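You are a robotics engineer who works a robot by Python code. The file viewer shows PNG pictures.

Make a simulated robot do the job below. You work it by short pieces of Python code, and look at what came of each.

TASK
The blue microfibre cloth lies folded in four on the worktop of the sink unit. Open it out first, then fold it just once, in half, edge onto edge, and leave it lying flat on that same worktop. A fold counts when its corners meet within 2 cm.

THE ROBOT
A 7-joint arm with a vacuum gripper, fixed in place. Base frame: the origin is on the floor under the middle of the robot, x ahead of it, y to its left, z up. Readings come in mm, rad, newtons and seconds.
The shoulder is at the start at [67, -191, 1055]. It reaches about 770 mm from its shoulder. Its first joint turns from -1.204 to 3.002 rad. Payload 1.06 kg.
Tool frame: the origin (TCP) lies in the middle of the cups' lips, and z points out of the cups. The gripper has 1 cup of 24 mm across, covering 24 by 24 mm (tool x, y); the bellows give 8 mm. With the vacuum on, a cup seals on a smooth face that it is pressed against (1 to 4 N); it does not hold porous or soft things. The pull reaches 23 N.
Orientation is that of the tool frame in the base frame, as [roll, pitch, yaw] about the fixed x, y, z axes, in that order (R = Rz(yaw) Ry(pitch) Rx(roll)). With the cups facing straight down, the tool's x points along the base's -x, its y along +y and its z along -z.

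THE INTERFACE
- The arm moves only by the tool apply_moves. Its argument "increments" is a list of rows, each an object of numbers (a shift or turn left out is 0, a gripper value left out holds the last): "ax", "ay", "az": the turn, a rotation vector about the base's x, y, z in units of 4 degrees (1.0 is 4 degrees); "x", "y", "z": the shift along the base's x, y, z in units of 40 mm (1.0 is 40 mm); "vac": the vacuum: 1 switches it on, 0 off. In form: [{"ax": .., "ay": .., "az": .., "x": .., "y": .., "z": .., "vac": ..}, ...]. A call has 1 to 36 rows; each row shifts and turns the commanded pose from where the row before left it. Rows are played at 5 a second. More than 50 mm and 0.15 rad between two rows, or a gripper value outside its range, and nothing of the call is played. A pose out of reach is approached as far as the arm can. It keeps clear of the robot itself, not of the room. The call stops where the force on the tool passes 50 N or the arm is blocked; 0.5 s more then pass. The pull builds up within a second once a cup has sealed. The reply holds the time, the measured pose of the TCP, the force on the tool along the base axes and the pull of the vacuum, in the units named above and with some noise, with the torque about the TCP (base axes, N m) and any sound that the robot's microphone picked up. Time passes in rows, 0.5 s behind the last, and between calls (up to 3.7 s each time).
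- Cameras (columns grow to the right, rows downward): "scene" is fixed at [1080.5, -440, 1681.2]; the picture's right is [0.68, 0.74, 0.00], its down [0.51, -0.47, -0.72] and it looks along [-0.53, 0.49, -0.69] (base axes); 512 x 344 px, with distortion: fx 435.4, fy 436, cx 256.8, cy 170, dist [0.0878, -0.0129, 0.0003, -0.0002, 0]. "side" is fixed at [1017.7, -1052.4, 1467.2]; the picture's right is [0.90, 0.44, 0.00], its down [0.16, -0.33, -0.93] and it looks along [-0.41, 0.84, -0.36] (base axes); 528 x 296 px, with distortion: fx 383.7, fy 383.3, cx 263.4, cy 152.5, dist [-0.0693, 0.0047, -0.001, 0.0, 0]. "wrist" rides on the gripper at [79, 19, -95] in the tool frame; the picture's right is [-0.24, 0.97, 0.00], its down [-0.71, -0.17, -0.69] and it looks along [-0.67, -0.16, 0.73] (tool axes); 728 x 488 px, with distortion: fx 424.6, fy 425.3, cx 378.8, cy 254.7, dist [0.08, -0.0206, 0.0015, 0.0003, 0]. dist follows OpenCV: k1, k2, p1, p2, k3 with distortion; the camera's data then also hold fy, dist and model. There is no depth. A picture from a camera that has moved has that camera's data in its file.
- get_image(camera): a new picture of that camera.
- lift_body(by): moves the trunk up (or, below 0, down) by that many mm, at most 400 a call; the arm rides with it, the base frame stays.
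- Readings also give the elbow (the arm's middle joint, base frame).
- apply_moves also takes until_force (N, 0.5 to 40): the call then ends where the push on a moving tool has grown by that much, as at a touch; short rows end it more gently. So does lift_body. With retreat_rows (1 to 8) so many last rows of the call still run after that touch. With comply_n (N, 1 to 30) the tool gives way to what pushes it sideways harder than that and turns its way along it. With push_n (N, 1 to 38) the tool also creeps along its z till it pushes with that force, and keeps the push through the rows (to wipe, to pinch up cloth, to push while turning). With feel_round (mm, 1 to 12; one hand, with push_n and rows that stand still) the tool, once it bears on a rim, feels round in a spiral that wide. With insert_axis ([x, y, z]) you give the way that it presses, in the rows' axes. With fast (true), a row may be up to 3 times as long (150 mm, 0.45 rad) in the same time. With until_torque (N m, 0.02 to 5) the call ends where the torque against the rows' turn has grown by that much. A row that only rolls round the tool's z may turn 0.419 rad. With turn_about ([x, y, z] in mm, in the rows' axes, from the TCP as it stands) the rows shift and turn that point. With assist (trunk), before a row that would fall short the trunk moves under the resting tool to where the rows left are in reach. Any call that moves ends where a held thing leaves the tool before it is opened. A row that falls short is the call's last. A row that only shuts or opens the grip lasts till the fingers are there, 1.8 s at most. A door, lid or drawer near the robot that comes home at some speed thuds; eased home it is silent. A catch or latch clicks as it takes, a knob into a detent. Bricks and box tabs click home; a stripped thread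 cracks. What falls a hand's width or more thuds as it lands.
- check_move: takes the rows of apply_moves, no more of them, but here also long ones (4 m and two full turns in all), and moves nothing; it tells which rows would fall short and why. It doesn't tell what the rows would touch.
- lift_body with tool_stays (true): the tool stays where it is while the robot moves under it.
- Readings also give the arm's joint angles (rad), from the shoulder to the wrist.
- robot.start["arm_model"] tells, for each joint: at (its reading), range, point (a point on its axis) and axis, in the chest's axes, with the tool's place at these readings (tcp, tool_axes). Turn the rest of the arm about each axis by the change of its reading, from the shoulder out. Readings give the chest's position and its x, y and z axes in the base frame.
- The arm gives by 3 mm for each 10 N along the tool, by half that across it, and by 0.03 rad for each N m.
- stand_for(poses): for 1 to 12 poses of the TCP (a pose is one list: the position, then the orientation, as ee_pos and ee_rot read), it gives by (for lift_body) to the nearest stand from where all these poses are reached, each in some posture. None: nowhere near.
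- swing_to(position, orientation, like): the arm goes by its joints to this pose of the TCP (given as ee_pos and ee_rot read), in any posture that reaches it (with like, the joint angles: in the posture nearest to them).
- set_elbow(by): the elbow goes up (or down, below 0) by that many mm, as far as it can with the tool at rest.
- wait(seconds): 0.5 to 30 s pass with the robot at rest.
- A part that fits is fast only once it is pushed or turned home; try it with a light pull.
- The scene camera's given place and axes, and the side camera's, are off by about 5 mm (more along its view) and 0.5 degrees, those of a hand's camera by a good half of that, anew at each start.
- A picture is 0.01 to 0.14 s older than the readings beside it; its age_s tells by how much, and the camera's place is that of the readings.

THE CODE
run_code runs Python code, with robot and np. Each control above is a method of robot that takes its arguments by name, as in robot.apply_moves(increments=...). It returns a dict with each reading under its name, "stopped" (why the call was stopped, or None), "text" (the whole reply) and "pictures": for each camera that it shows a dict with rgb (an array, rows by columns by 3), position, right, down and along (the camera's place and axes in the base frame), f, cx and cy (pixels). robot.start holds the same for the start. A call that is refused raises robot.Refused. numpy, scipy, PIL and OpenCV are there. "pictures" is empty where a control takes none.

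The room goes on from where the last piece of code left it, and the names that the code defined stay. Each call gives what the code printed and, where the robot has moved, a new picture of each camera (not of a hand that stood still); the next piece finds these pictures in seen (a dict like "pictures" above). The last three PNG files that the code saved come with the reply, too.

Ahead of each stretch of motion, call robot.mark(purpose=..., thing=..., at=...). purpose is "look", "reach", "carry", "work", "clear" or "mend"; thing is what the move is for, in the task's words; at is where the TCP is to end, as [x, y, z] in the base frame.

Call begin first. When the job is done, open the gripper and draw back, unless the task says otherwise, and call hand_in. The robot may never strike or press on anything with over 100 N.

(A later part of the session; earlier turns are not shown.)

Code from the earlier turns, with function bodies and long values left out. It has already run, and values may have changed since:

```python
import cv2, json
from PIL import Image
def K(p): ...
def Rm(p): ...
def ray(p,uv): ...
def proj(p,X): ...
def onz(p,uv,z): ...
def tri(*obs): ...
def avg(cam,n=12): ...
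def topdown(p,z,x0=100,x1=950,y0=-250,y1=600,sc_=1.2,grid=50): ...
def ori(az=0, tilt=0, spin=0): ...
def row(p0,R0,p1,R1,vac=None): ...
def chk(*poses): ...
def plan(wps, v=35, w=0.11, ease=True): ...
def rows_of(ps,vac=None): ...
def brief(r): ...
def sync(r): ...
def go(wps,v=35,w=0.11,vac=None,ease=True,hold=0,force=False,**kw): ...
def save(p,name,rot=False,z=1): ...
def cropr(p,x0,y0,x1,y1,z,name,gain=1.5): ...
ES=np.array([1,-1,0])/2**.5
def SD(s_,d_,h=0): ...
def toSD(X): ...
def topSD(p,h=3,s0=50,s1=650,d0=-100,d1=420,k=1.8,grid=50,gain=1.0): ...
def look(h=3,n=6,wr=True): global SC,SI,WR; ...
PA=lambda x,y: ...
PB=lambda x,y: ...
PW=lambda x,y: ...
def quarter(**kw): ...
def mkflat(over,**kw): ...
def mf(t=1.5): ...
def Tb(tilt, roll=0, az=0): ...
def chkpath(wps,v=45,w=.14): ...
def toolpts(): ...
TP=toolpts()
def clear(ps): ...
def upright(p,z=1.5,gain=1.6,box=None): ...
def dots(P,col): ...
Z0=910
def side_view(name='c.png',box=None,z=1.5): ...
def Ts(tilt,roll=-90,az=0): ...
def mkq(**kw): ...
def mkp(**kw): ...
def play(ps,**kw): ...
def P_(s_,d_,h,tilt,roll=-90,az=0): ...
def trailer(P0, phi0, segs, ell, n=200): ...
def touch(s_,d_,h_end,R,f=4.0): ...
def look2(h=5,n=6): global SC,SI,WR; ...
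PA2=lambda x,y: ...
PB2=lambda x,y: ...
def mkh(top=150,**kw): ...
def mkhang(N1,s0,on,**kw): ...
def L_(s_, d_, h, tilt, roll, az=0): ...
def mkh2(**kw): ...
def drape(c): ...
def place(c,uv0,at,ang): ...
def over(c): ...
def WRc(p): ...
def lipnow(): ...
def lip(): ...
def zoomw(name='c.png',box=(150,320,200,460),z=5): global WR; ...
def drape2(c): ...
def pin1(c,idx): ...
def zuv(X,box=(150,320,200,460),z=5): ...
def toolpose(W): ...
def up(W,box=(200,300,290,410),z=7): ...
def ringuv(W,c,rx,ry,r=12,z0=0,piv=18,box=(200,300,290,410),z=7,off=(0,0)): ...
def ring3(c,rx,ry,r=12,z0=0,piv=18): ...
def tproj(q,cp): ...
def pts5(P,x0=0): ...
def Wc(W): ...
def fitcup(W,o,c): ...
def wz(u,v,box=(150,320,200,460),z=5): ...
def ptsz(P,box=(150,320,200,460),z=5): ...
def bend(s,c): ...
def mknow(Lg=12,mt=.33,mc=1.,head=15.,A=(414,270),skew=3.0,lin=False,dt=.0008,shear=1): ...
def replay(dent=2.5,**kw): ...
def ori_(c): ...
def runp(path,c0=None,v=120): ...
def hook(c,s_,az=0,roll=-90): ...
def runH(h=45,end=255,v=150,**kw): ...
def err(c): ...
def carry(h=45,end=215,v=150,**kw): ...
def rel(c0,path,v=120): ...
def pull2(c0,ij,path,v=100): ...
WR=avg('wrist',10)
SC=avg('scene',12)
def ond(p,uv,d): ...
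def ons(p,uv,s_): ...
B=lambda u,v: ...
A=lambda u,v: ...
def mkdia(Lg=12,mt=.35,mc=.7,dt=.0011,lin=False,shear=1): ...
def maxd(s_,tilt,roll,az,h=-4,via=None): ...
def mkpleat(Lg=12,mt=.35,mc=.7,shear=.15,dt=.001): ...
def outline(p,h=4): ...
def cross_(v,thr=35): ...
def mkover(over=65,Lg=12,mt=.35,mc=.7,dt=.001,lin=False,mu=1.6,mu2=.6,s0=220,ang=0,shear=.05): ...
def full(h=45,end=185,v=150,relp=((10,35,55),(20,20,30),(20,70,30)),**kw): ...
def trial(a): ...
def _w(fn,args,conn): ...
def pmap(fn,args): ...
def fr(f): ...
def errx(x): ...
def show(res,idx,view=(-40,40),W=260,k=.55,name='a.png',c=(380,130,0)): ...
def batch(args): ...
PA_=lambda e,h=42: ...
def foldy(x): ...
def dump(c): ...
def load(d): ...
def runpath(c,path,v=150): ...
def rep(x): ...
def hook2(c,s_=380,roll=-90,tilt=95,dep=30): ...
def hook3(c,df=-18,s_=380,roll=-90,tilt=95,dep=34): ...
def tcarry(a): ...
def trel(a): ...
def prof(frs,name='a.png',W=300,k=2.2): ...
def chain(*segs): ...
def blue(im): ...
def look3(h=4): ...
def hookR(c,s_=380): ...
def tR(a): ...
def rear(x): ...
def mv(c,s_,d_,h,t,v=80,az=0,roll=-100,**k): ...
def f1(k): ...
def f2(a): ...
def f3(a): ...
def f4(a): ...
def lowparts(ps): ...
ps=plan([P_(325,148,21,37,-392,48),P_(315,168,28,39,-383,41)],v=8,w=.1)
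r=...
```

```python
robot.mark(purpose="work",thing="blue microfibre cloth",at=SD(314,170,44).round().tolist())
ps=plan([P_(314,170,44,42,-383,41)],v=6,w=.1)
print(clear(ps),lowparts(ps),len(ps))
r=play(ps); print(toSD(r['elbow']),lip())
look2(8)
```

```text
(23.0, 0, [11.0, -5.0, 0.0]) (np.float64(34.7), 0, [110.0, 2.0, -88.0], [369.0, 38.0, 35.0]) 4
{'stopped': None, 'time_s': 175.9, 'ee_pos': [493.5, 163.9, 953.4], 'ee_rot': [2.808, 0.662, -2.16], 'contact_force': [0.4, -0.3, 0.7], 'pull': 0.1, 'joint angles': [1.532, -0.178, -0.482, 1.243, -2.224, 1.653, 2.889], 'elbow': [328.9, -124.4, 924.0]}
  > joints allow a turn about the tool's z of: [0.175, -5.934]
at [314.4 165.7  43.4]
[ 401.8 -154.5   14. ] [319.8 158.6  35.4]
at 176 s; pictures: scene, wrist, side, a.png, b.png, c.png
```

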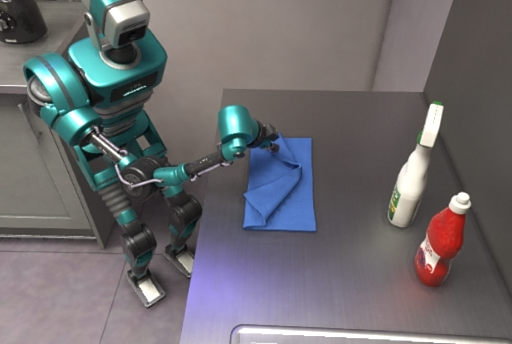

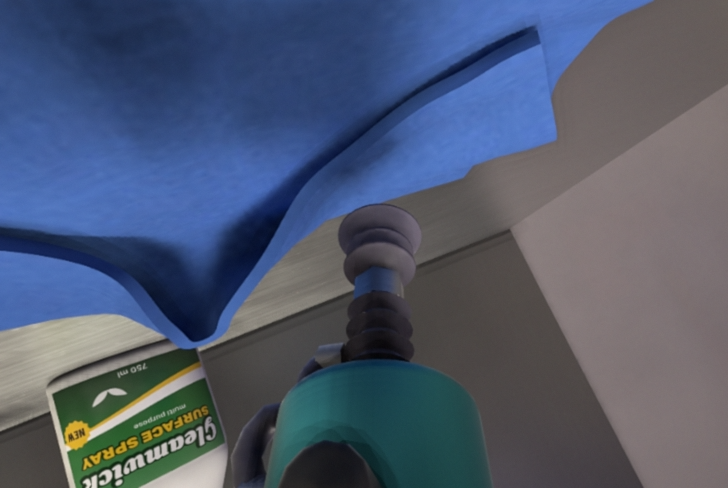

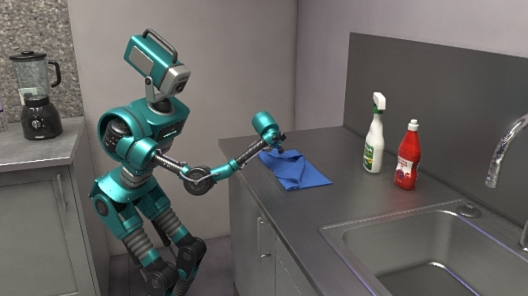

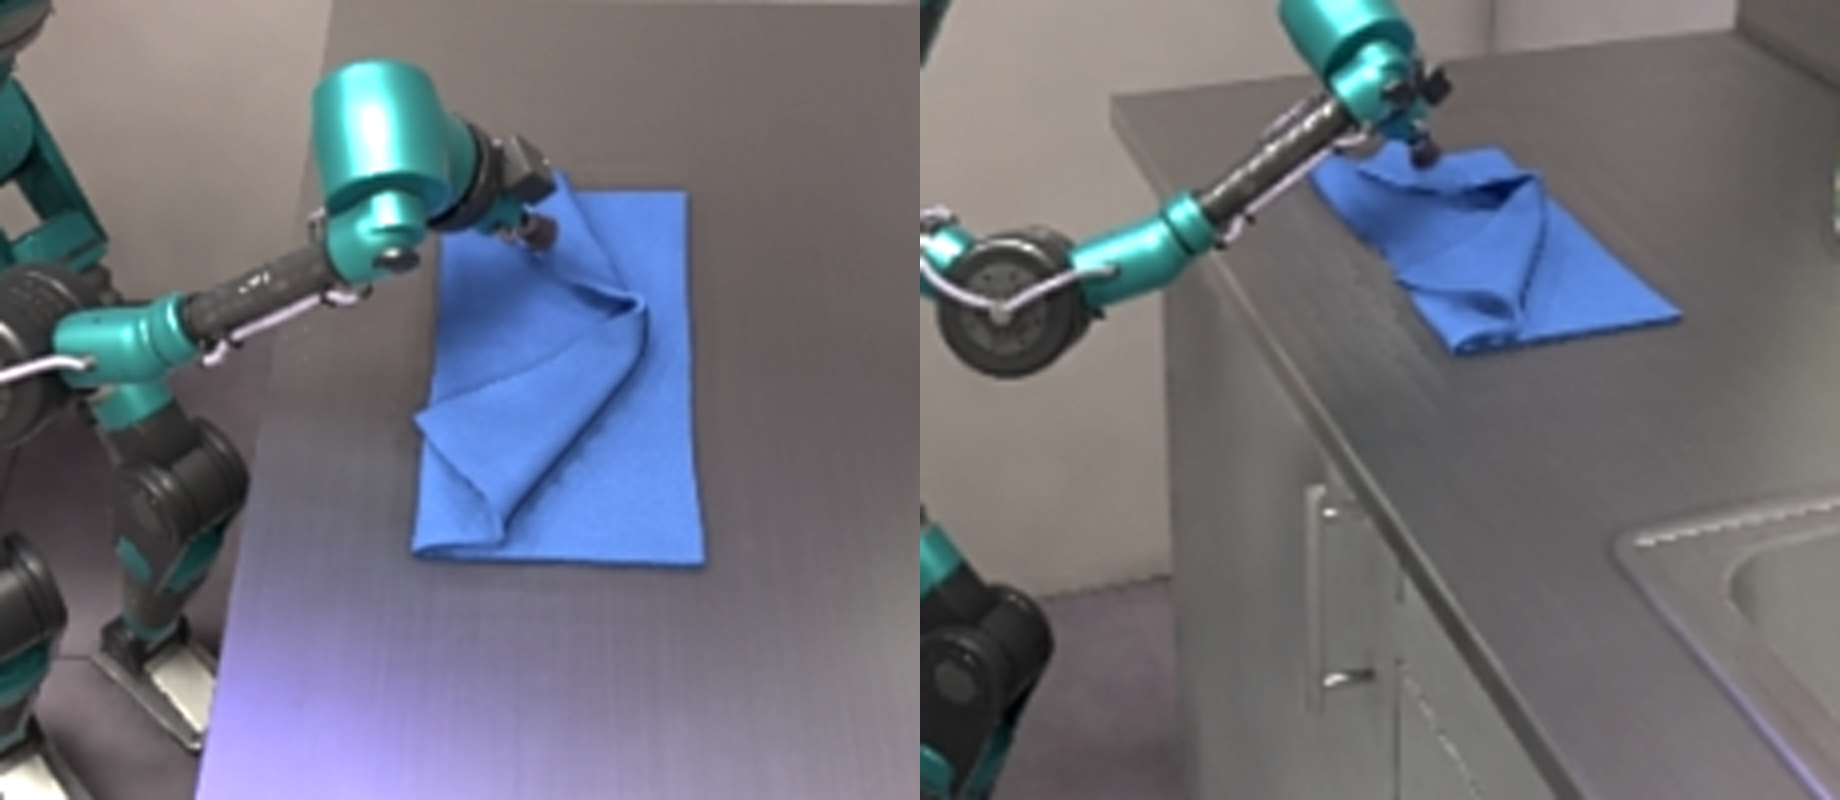

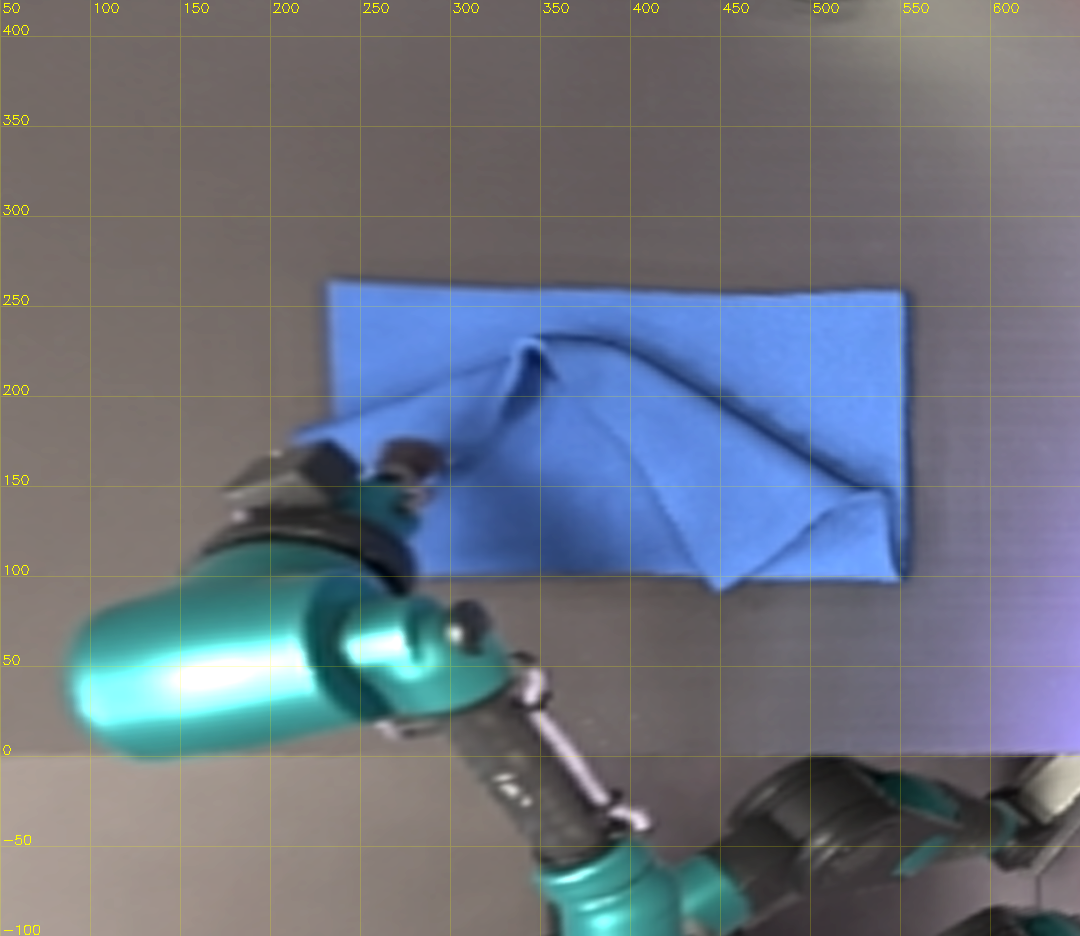

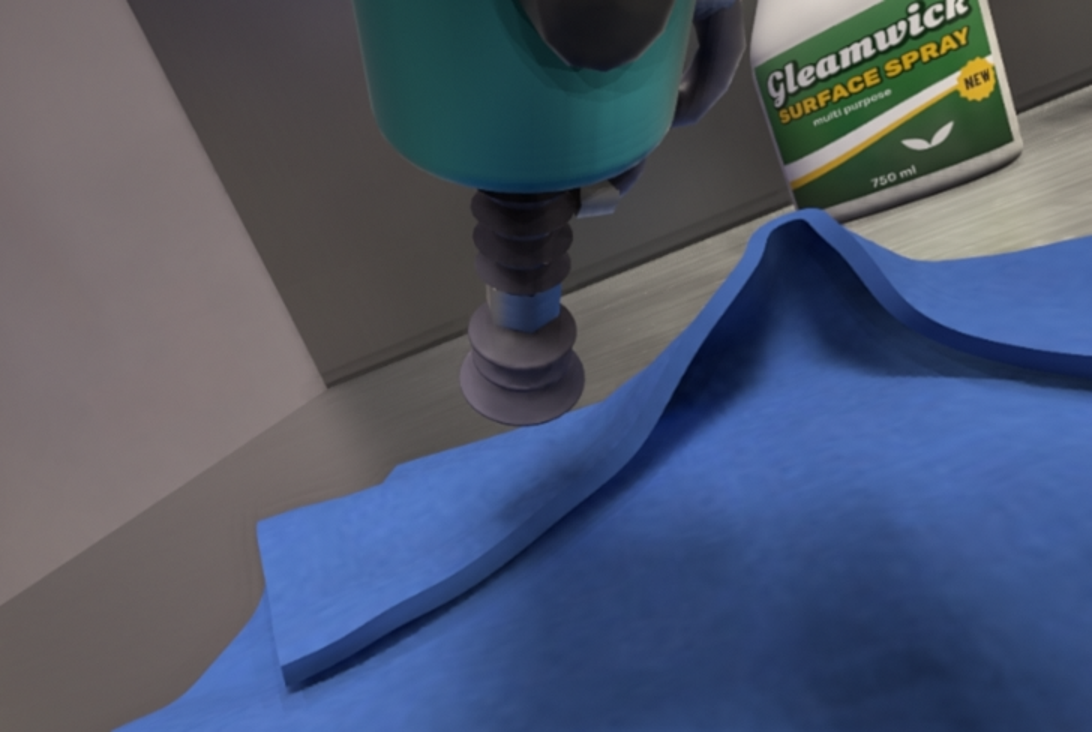

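```python
W=Wc(WR)
for nm,uv in (('tip low',(536,28)),('tip top',(540,41)),('hem1',(480,72)),('hem2',(425,103)),('hem3',(365,146)),('hem4',(315,190)),('hem5',(285,235)),('hem6',(250,290)),('apex',(195,345)),('crease end top',(556,141)),('crease end low',(552,100)),('far corner',(468,178)),('r hem',(100,270)),('r hem',(0,250))):
    print(nm,[toSD(onz(W,uv,Z0+h)).round().tolist() for h in (4,8,12,18,26,40)])
a=np.clip(SC['rgb'][120:190,235:320]*1.4,0,255).astype('u1');Image.fromarray(cv2.resize(a,(1190,980),interpolation=cv2.INTER_LANCZOS4)).save('a.png')
for uv in ((548,260),(570,282),(600,290),(625,292),(640,298)):
    print(uv,[(toSD(onz(SC,PA2(*uv),Z0+h)-5*ES).round().tolist(),np.ravel(proj(W,onz(SC,PA2(*uv),Z0+h)-5*ES)).round().tolist()) for h in (12,18,26,34,42)])
```

```text
tip low [[249.0, 151.0, 4.0], [255.0, 145.0, 8.0], [261.0, 139.0, 12.0], [270.0, 130.0, 18.0], [283.0, 118.0, 26.0], [304.0, 98.0, 40.0]]
tip top [[242.0, 158.0, 4.0], [249.0, 151.0, 8.0], [256.0, 145.0, 12.0], [265.0, 136.0, 18.0], [278.0, 123.0, 26.0], [301.0, 101.0, 40.0]]
hem1 [[261.0, 166.0, 4.0], [267.0, 159.0, 8.0], [272.0, 152.0, 12.0], [280.0, 142.0, 18.0], [291.0, 128.0, 26.0], [310.0, 104.0, 40.0]]
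hem2 [[279.0, 175.0, 4.0], [283.0, 168.0, 8.0], [288.0, 160.0, 12.0], [294.0, 149.0, 18.0], [303.0, 134.0, 26.0], [318.0, 109.0, 40.0]]
hem3 [[298.0, 193.0, 4.0], [302.0, 185.0, 8.0], [305.0, 176.0, 12.0], [310.0, 164.0, 18.0], [316.0, 147.0, 26.0], [327.0, 117.0, 40.0]]
hem4 [[317.0, 220.0, 4.0], [319.0, 210.0, 8.0], [321.0, 200.0, 12.0], [324.0, 184.0, 18.0], [328.0, 164.0, 26.0], [336.0, 129.0, 40.0]]
hem5 [[331.0, 266.0, 4.0], [332.0, 253.0, 8.0], [334.0, 240.0, 12.0], [335.0, 221.0, 18.0], [338.0, 195.0, 26.0], [342.0, 150.0, 40.0]]
hem6 [[359.0, 362.0, 4.0], [358.0, 344.0, 8.0], [358.0, 325.0, 12.0], [357.0, 297.0, 18.0], [356.0, 260.0, 26.0], [354.0, 194.0, 40.0]]
apex [[428.0, 516.0, 4.0], [424.0, 488.0, 8.0], [419.0, 460.0, 12.0], [412.0, 418.0, 18.0], [403.0, 362.0, 26.0], [386.0, 264.0, 40.0]]
crease end top [[158.0, 264.0, 4.0], [169.0, 251.0, 8.0], [181.0, 238.0, 12.0], [198.0, 219.0, 18.0], [222.0, 194.0, 26.0], [263.0, 149.0, 40.0]]
crease end low [[204.0, 204.0, 4.0], [213.0, 195.0, 8.0], [222.0, 186.0, 12.0], [235.0, 172.0, 18.0], [253.0, 154.0, 26.0], [284.0, 122.0, 40.0]]
far corner [[215.0, 276.0, 4.0], [223.0, 263.0, 8.0], [231.0, 249.0, 12.0], [244.0, 229.0, 18.0], [260.0, 202.0, 26.0], [289.0, 155.0, 40.0]]
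r hem [[403.0, 233.0, 4.0], [400.0, 222.0, 8.0], [397.0, 211.0, 12.0], [392.0, 195.0, 18.0], [386.0, 173.0, 26.0], [375.0, 135.0, 40.0]]
r hem [[413.0, 193.0, 4.0], [410.0, 184.0, 8.0], [406.0, 176.0, 12.0], [400.0, 163.0, 18.0], [393.0, 146.0, 26.0], [380.0, 117.0, 40.0]]
(548, 260) [([305.0, 171.0, 12.0], [367.0, 137.0]), ([312.0, 171.0, 18.0], [355.0, 160.0]), ([321.0, 170.0, 26.0], [338.0, 191.0]), ([330.0, 170.0, 34.0], [320.0, 224.0]), ([339.0, 170.0, 42.0], [300.0, 260.0])]
(570, 282) [([326.0, 185.0, 12.0], [304.0, 176.0]), ([332.0, 185.0, 18.0], [292.0, 198.0]), ([341.0, 184.0, 26.0], [274.0, 228.0]), ([350.0, 184.0, 34.0], [256.0, 260.0]), ([358.0, 184.0, 42.0], [236.0, 294.0])]
(600, 290) [([332.0, 204.0, 12.0], [286.0, 204.0]), ([339.0, 204.0, 18.0], [274.0, 224.0]), ([348.0, 203.0, 26.0], [258.0, 251.0]), ([356.0, 203.0, 34.0], [241.0, 281.0]), ([365.0, 202.0, 42.0], [223.0, 312.0])]
(625, 292) [([334.0, 220.0, 12.0], [283.0, 220.0]), ([340.0, 220.0, 18.0], [273.0, 238.0]), ([349.0, 219.0, 26.0], [259.0, 263.0]), ([357.0, 218.0, 34.0], [243.0, 290.0]), ([366.0, 218.0, 42.0], [227.0, 319.0])]
(640, 298) [([339.0, 230.0, 12.0], [272.0, 232.0]), ([345.0, 229.0, 18.0], [262.0, 249.0]), ([354.0, 228.0, 26.0], [248.0, 273.0]), ([362.0, 227.0, 34.0], [233.0, 299.0]), ([371.0, 227.0, 42.0], [217.0, 327.0])]
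at 176 s; pictures: a.png
```

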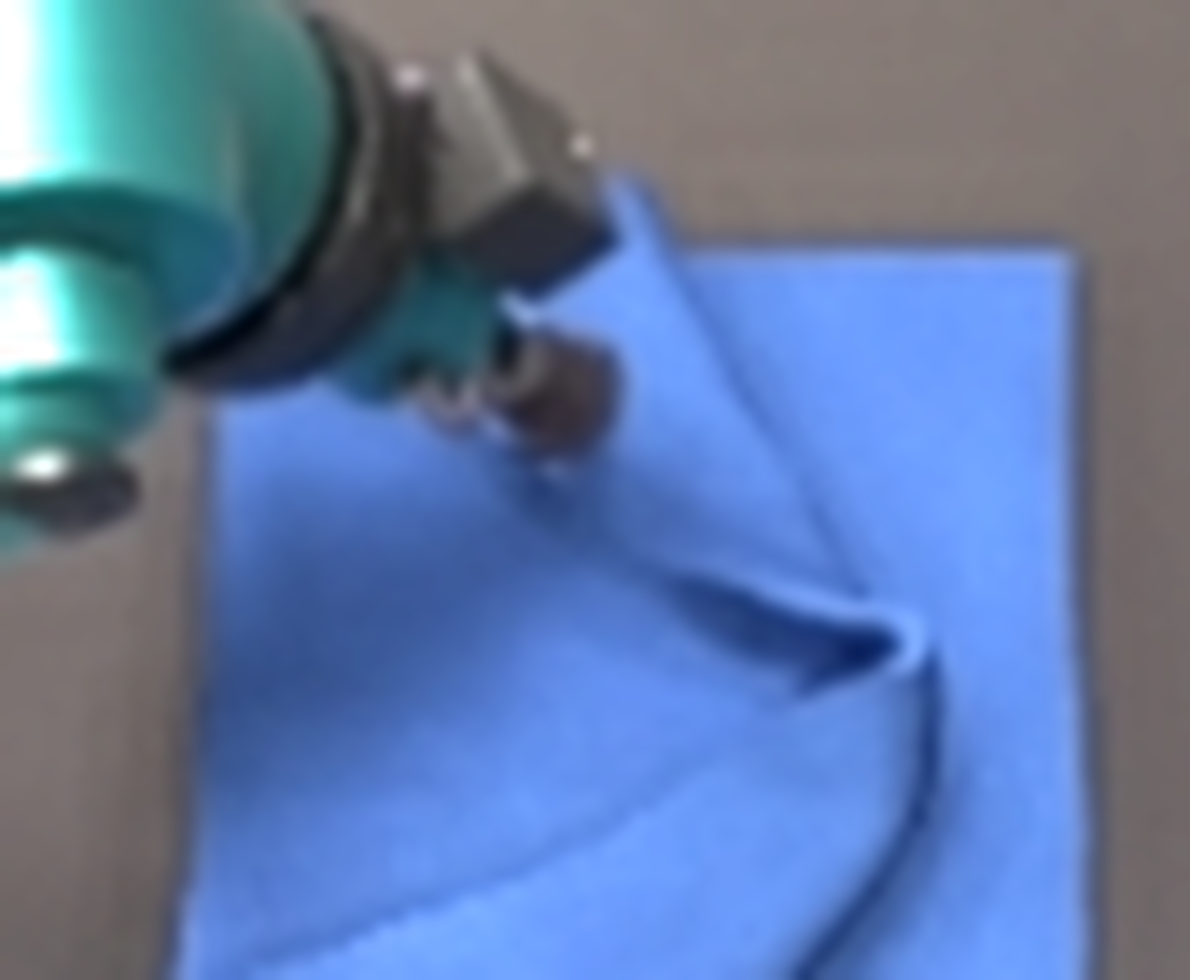

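```python
robot.mark(purpose="mend",thing="blue microfibre cloth",at=SD(357,204,15.5).round().tolist())
ps=plan([P_(345,178,42,32,-290,45),P_(361,195,24,26,-215,45),P_(361,200,16,25,-195,45),P_(357,204,15.5,26,-195,45)],v=7,w=.14)
print(clear(ps),lowparts(ps),len(ps))
r=play(ps); print(toSD(r['elbow']),lip())
look2(8)
```

```text
(10.3, 25, [-11.0, 5.0, 0.0]) (np.float64(38.2), 25, [-44.0, 16.0, -48.0], [404.0, 162.0, 38.0]) 26
{'stopped': None, 'time_s': 181.6, 'ee_pos': [548.3, 157.4, 924.5], 'ee_rot': [-3.017, -0.431, 1.281], 'contact_force': [1.4, 0.9, -0.9], 'pull': 0.1, 'joint angles': [1.892, -0.192, -0.848, 0.635, -1.965, 1.541, -0.614], 'elbow': [357.8, -112.8, 1018.1]}
  > joints allow a turn about the tool's z of: [3.665, -2.269]
at [357.7 199.9  14.5]
[ 414.1 -125.9  108.1] [365.  191.9   9.3]
at 182 s; pictures: scene, wrist, side, a.png, b.png, c.png
```

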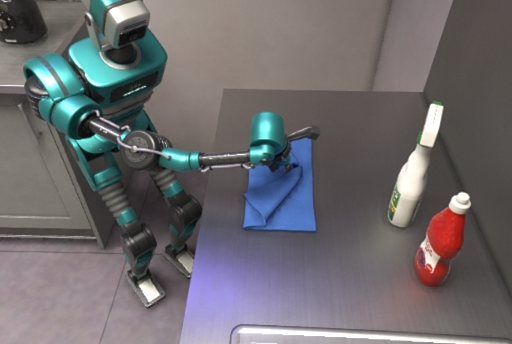

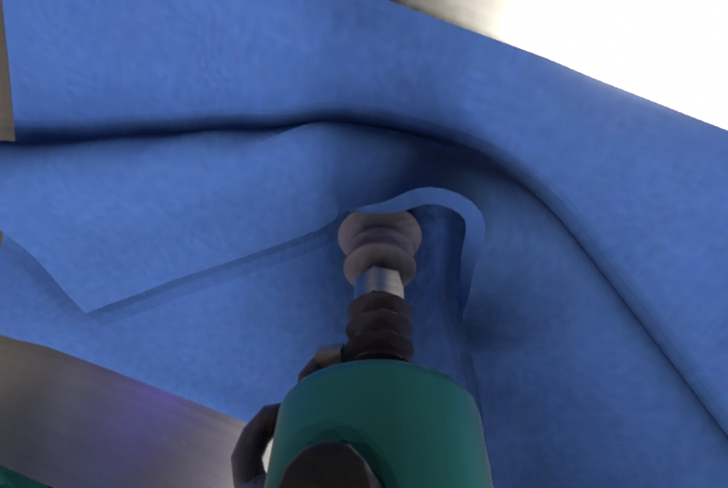

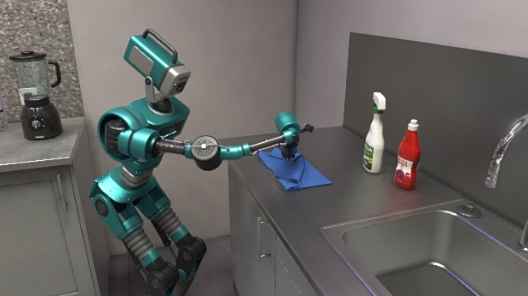

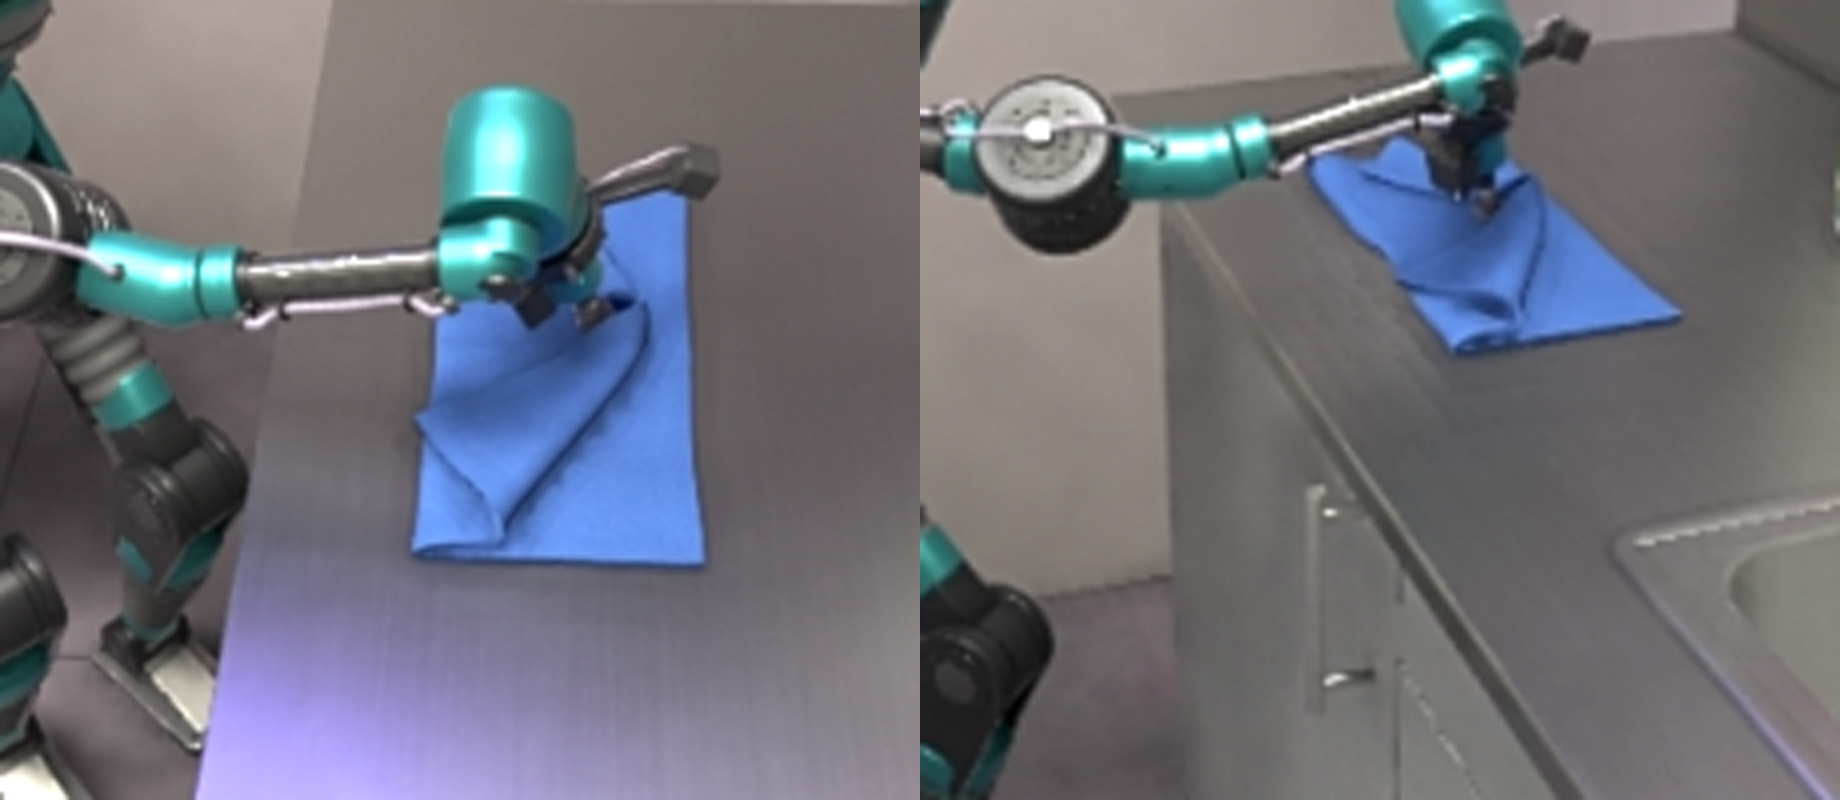

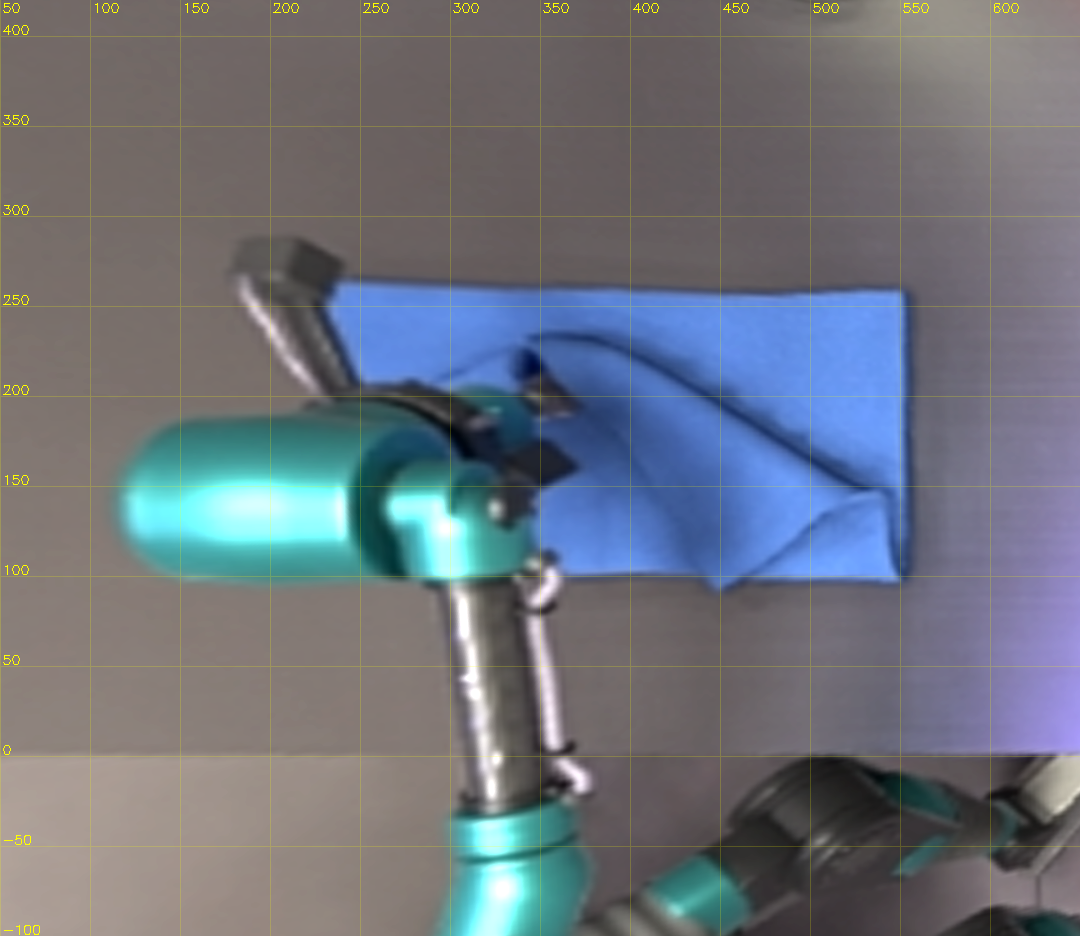

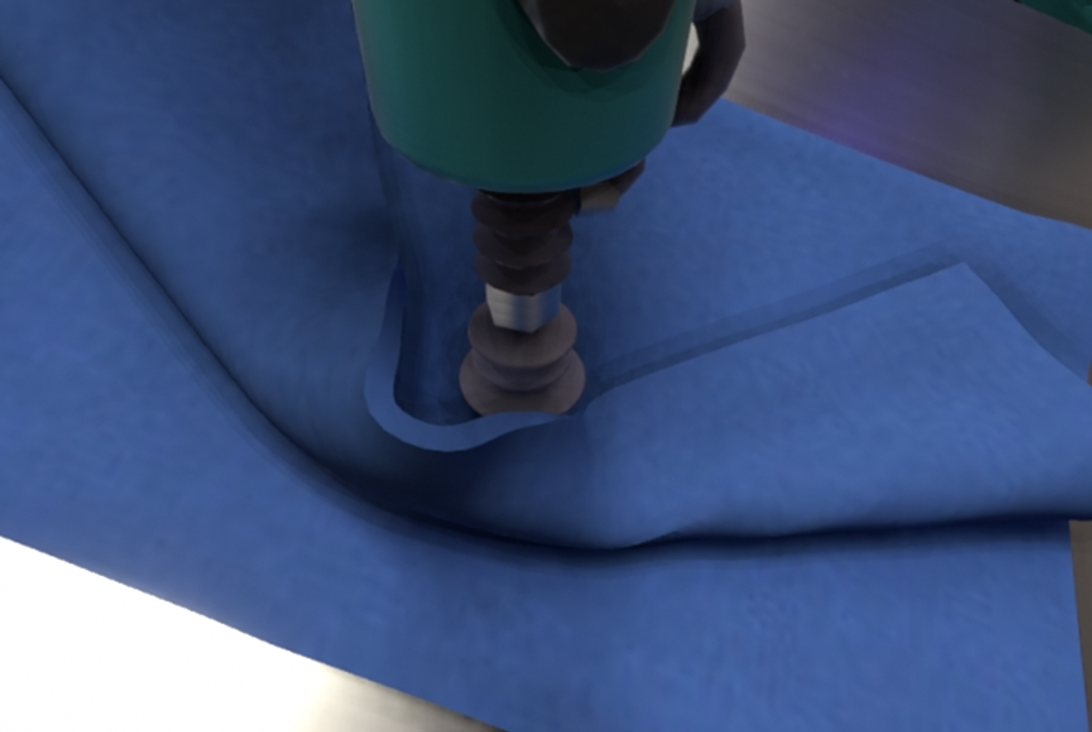

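```python
robot.mark(purpose="work",thing="blue microfibre cloth",at=SD(332,207,18.5).round().tolist())
ps=plan([P_(351,209,17.5,32,-210,43),P_(332,207,18.5,35,-280,38)],v=7,w=.14)
print(clear(ps),lowparts(ps),len(ps))
r=play(ps); print(toSD(r['elbow']),lip())
look2(8)
```

```text
(10.4, 0, [-11.0, 5.0, 0.0]) (np.float64(33.8), 2, [-44.0, 16.0, -48.0], [388.0, 156.0, 34.0]) 13
{'stopped': None, 'time_s': 184.6, 'ee_pos': [532.5, 177.9, 928.5], 'ee_rot': [-2.54, 0.106, -0.264], 'contact_force': [0.1, -0.5, -0.1], 'pull': 0.1, 'joint angles': [1.717, -0.175, -0.684, 0.899, -2.11, 1.494, 1.061], 'elbow': [350.3, -122.7, 973.2]}
  > joints allow a turn about the tool's z of: [2.094, -4.014]
at [332.1 203.2  18.5]
[ 415.8 -138.2   63.2] [337.9 195.3  11.6]
at 185 s; pictures: scene, wrist, side, a.png, b.png, c.png
```

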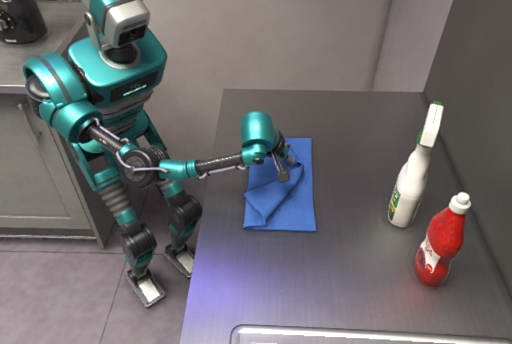

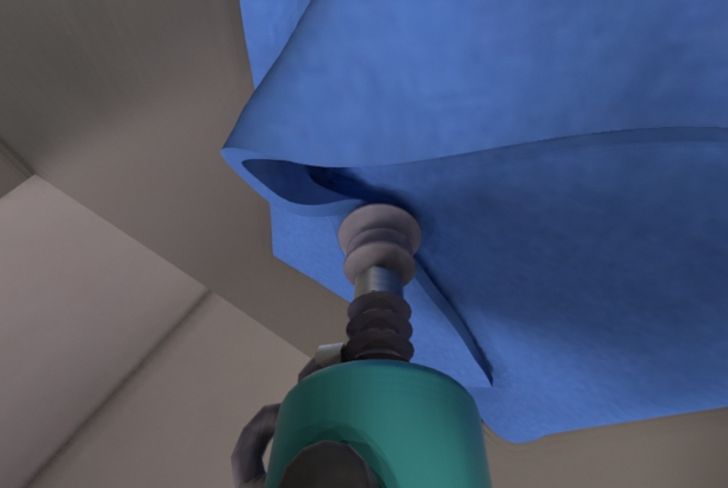

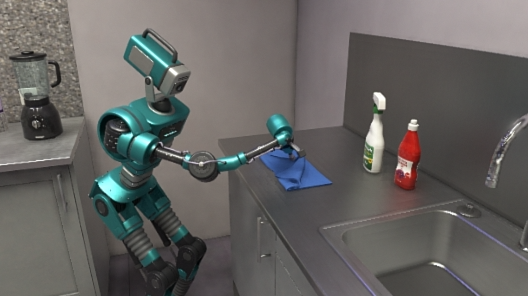

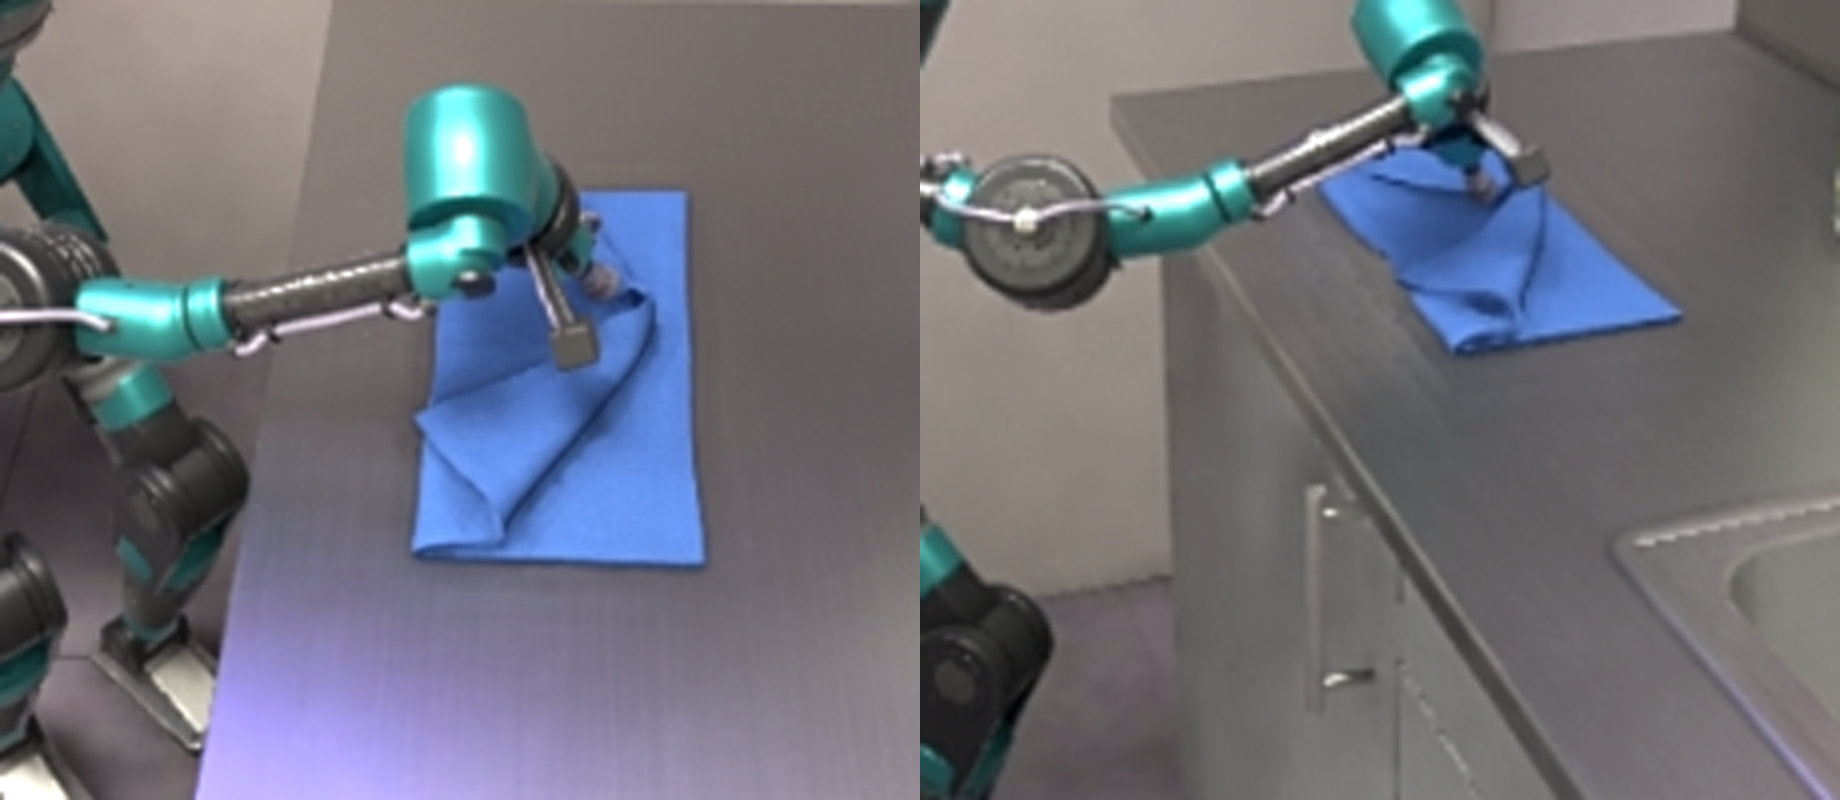

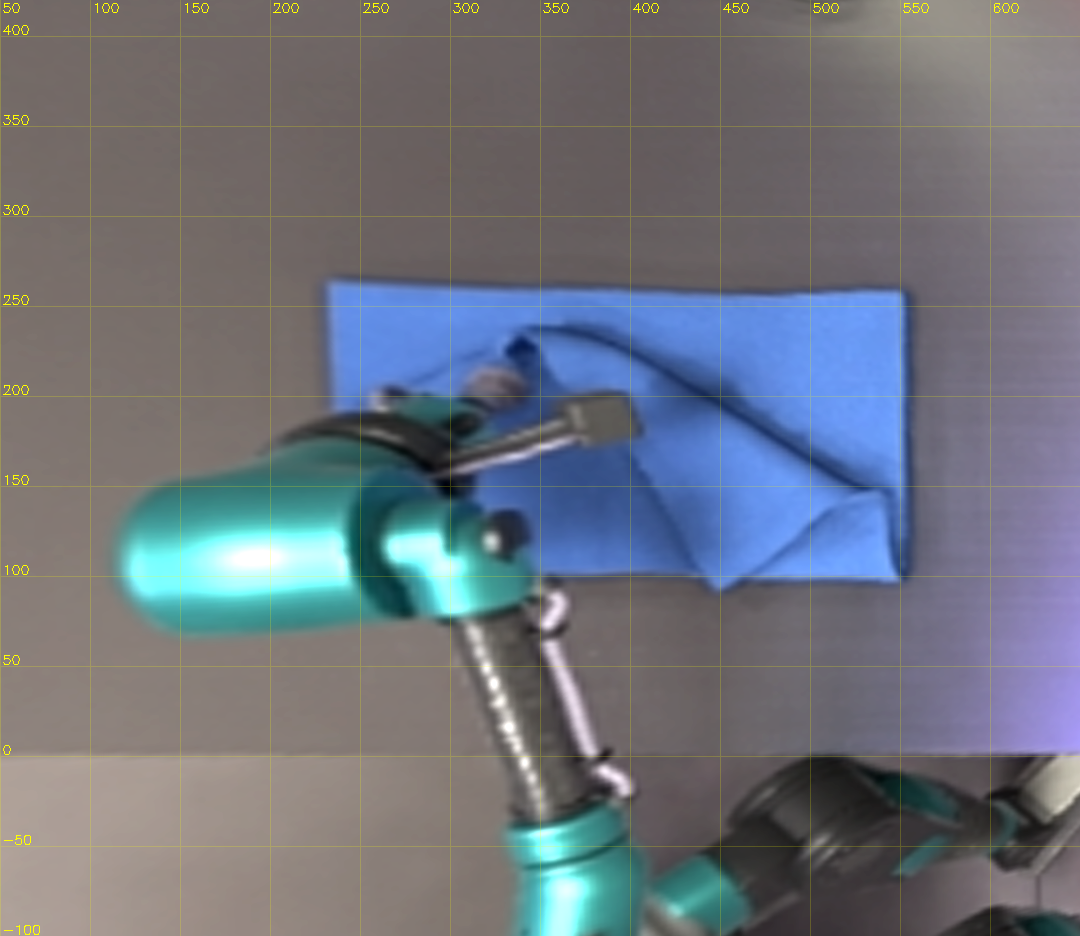

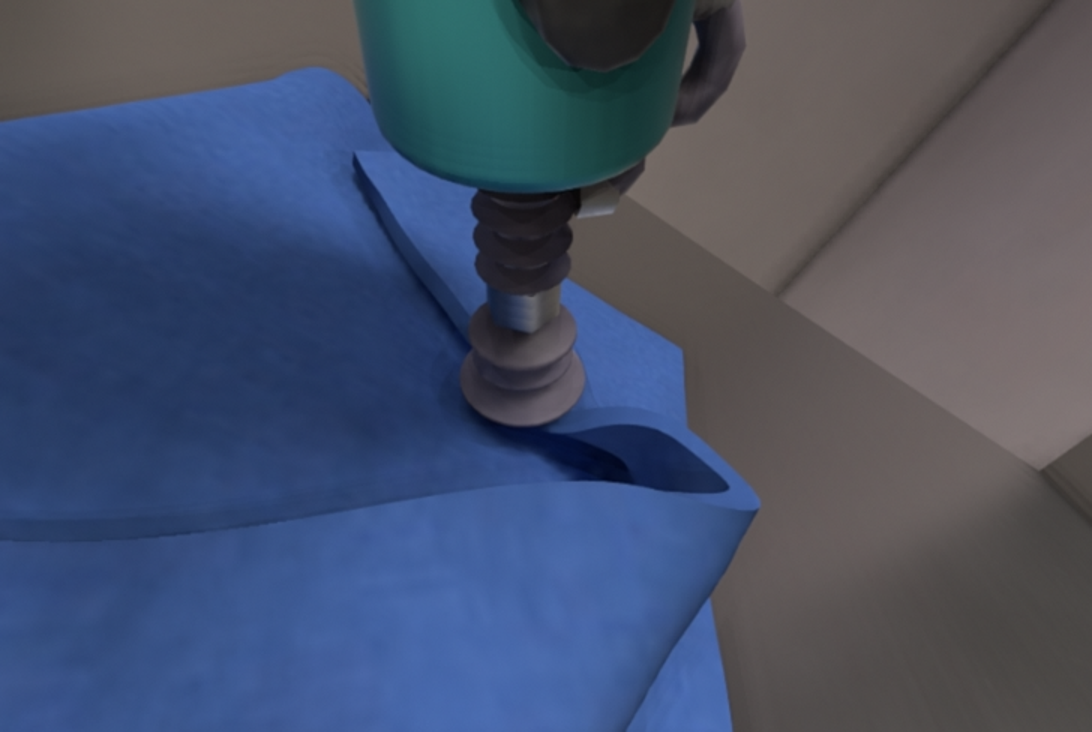

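```python
WR=avg('wrist',8);W=Wc(WR)
im=np.clip((WR['rgb']/255.)**.6*255*1.25,0,255).astype('u1')
Image.fromarray(np.rot90(im[110:460,200:560],1).copy()).resize((1225,1260),Image.BICUBIC).save('a.png')
for nm,uv in (('tip top',(491,387)),('tip low',(494,378)),('hem',(440,300)),('hem',(418,262)),('hem by lip',(362,202)),('hem',(320,210)),('hem',(280,205)),('apex',(228,152)),('crease',(273,255)),('crease',(350,300))):
    print(nm,[toSD(onz(W,uv,Z0+h)).round().tolist() for h in (8,12,18,26,34,42)])
```

```text
tip top [[255.0, 137.0, 8.0], [267.0, 140.0, 12.0], [284.0, 145.0, 18.0], [306.0, 151.0, 26.0], [329.0, 157.0, 34.0], [351.0, 163.0, 42.0]]
tip low [[267.0, 141.0, 8.0], [277.0, 144.0, 12.0], [293.0, 148.0, 18.0], [314.0, 154.0, 26.0], [336.0, 159.0, 34.0], [357.0, 165.0, 42.0]]
hem [[302.0, 178.0, 8.0], [311.0, 179.0, 12.0], [323.0, 180.0, 18.0], [340.0, 181.0, 26.0], [357.0, 182.0, 34.0], [374.0, 183.0, 42.0]]
hem [[318.0, 192.0, 8.0], [325.0, 191.0, 12.0], [336.0, 191.0, 18.0], [351.0, 190.0, 26.0], [366.0, 190.0, 34.0], [381.0, 189.0, 42.0]]
hem by lip [[331.0, 215.0, 8.0], [338.0, 214.0, 12.0], [348.0, 211.0, 18.0], [361.0, 208.0, 26.0], [375.0, 204.0, 34.0], [388.0, 201.0, 42.0]]
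hem [[312.0, 230.0, 8.0], [320.0, 228.0, 12.0], [331.0, 224.0, 18.0], [347.0, 218.0, 26.0], [363.0, 213.0, 34.0], [378.0, 208.0, 42.0]]
hem [[297.0, 248.0, 8.0], [306.0, 245.0, 12.0], [319.0, 239.0, 18.0], [337.0, 232.0, 26.0], [354.0, 224.0, 34.0], [372.0, 217.0, 42.0]]
apex [[312.0, 270.0, 8.0], [320.0, 265.0, 12.0], [331.0, 257.0, 18.0], [347.0, 247.0, 26.0], [363.0, 237.0, 34.0], [378.0, 227.0, 42.0]]
crease [[242.0, 257.0, 8.0], [254.0, 253.0, 12.0], [272.0, 246.0, 18.0], [296.0, 238.0, 26.0], [321.0, 229.0, 34.0], [345.0, 221.0, 42.0]]
crease [[249.0, 211.0, 8.0], [260.0, 210.0, 12.0], [278.0, 208.0, 18.0], [301.0, 205.0, 26.0], [325.0, 202.0, 34.0], [348.0, 199.0, 42.0]]
at 185 s; pictures: a.png
```

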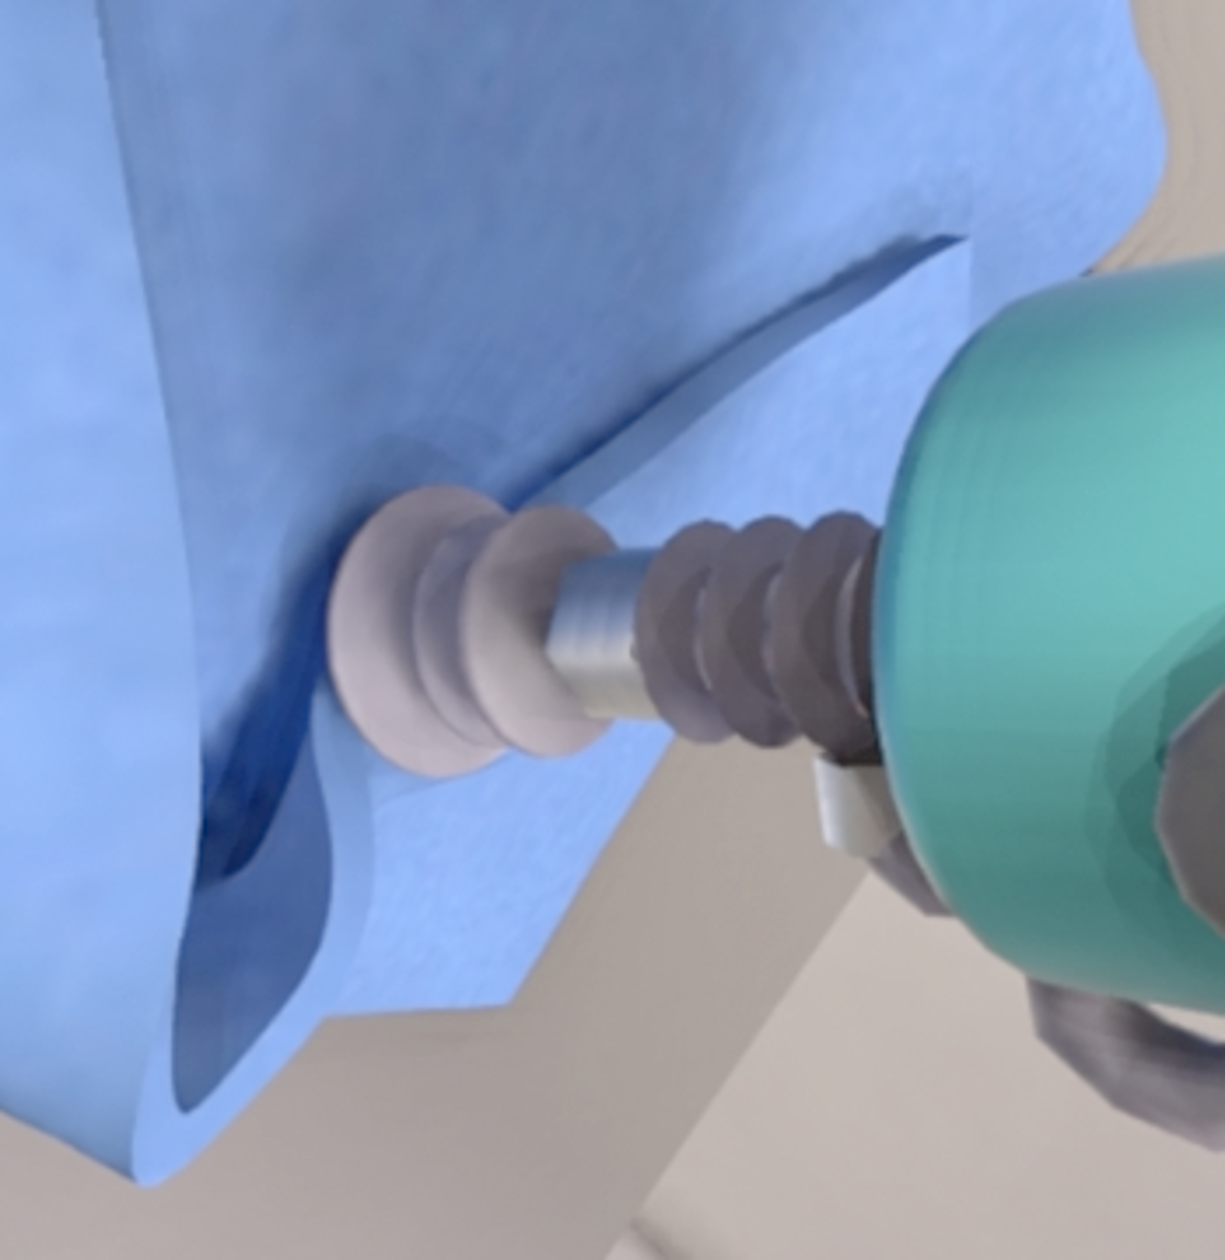

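```python
robot.mark(purpose="work",thing="blue microfibre cloth",at=SD(318,224,18).round().tolist())
ps=plan([P_(330,209,17.5,37,-280,37),P_(318,224,18,42,-278,35)],v=6,w=.14)
print(clear(ps),lowparts(ps),len(ps))
r=play(ps); print(toSD(r['elbow']),lip())
look2(8)
```

```text
(10.0, 4, [0.0, 12.0, 0.0]) (np.float64(41.8), 4, [0.0, 19.0, -49.0], [343.0, 184.0, 42.0]) 5
{'stopped': None, 'time_s': 185.9, 'ee_pos': [536.0, 198.5, 928.6], 'ee_rot': [-2.413, 0.101, -0.282], 'contact_force': [-0.1, -0.9, -0.9], 'pull': 0.1, 'joint angles': [1.66, -0.188, -0.667, 0.932, -2.114, 1.368, 1.066], 'elbow': [342.4, -118.4, 957.9]}
  > joints allow a turn about the tool's z of: [2.094, -4.014]
at [320.  220.3  18.6]
[ 407.2 -140.7   47.9] [325.1 213.   10.6]
at 187 s; pictures: scene, wrist, side, a.png, b.png, c.png
```

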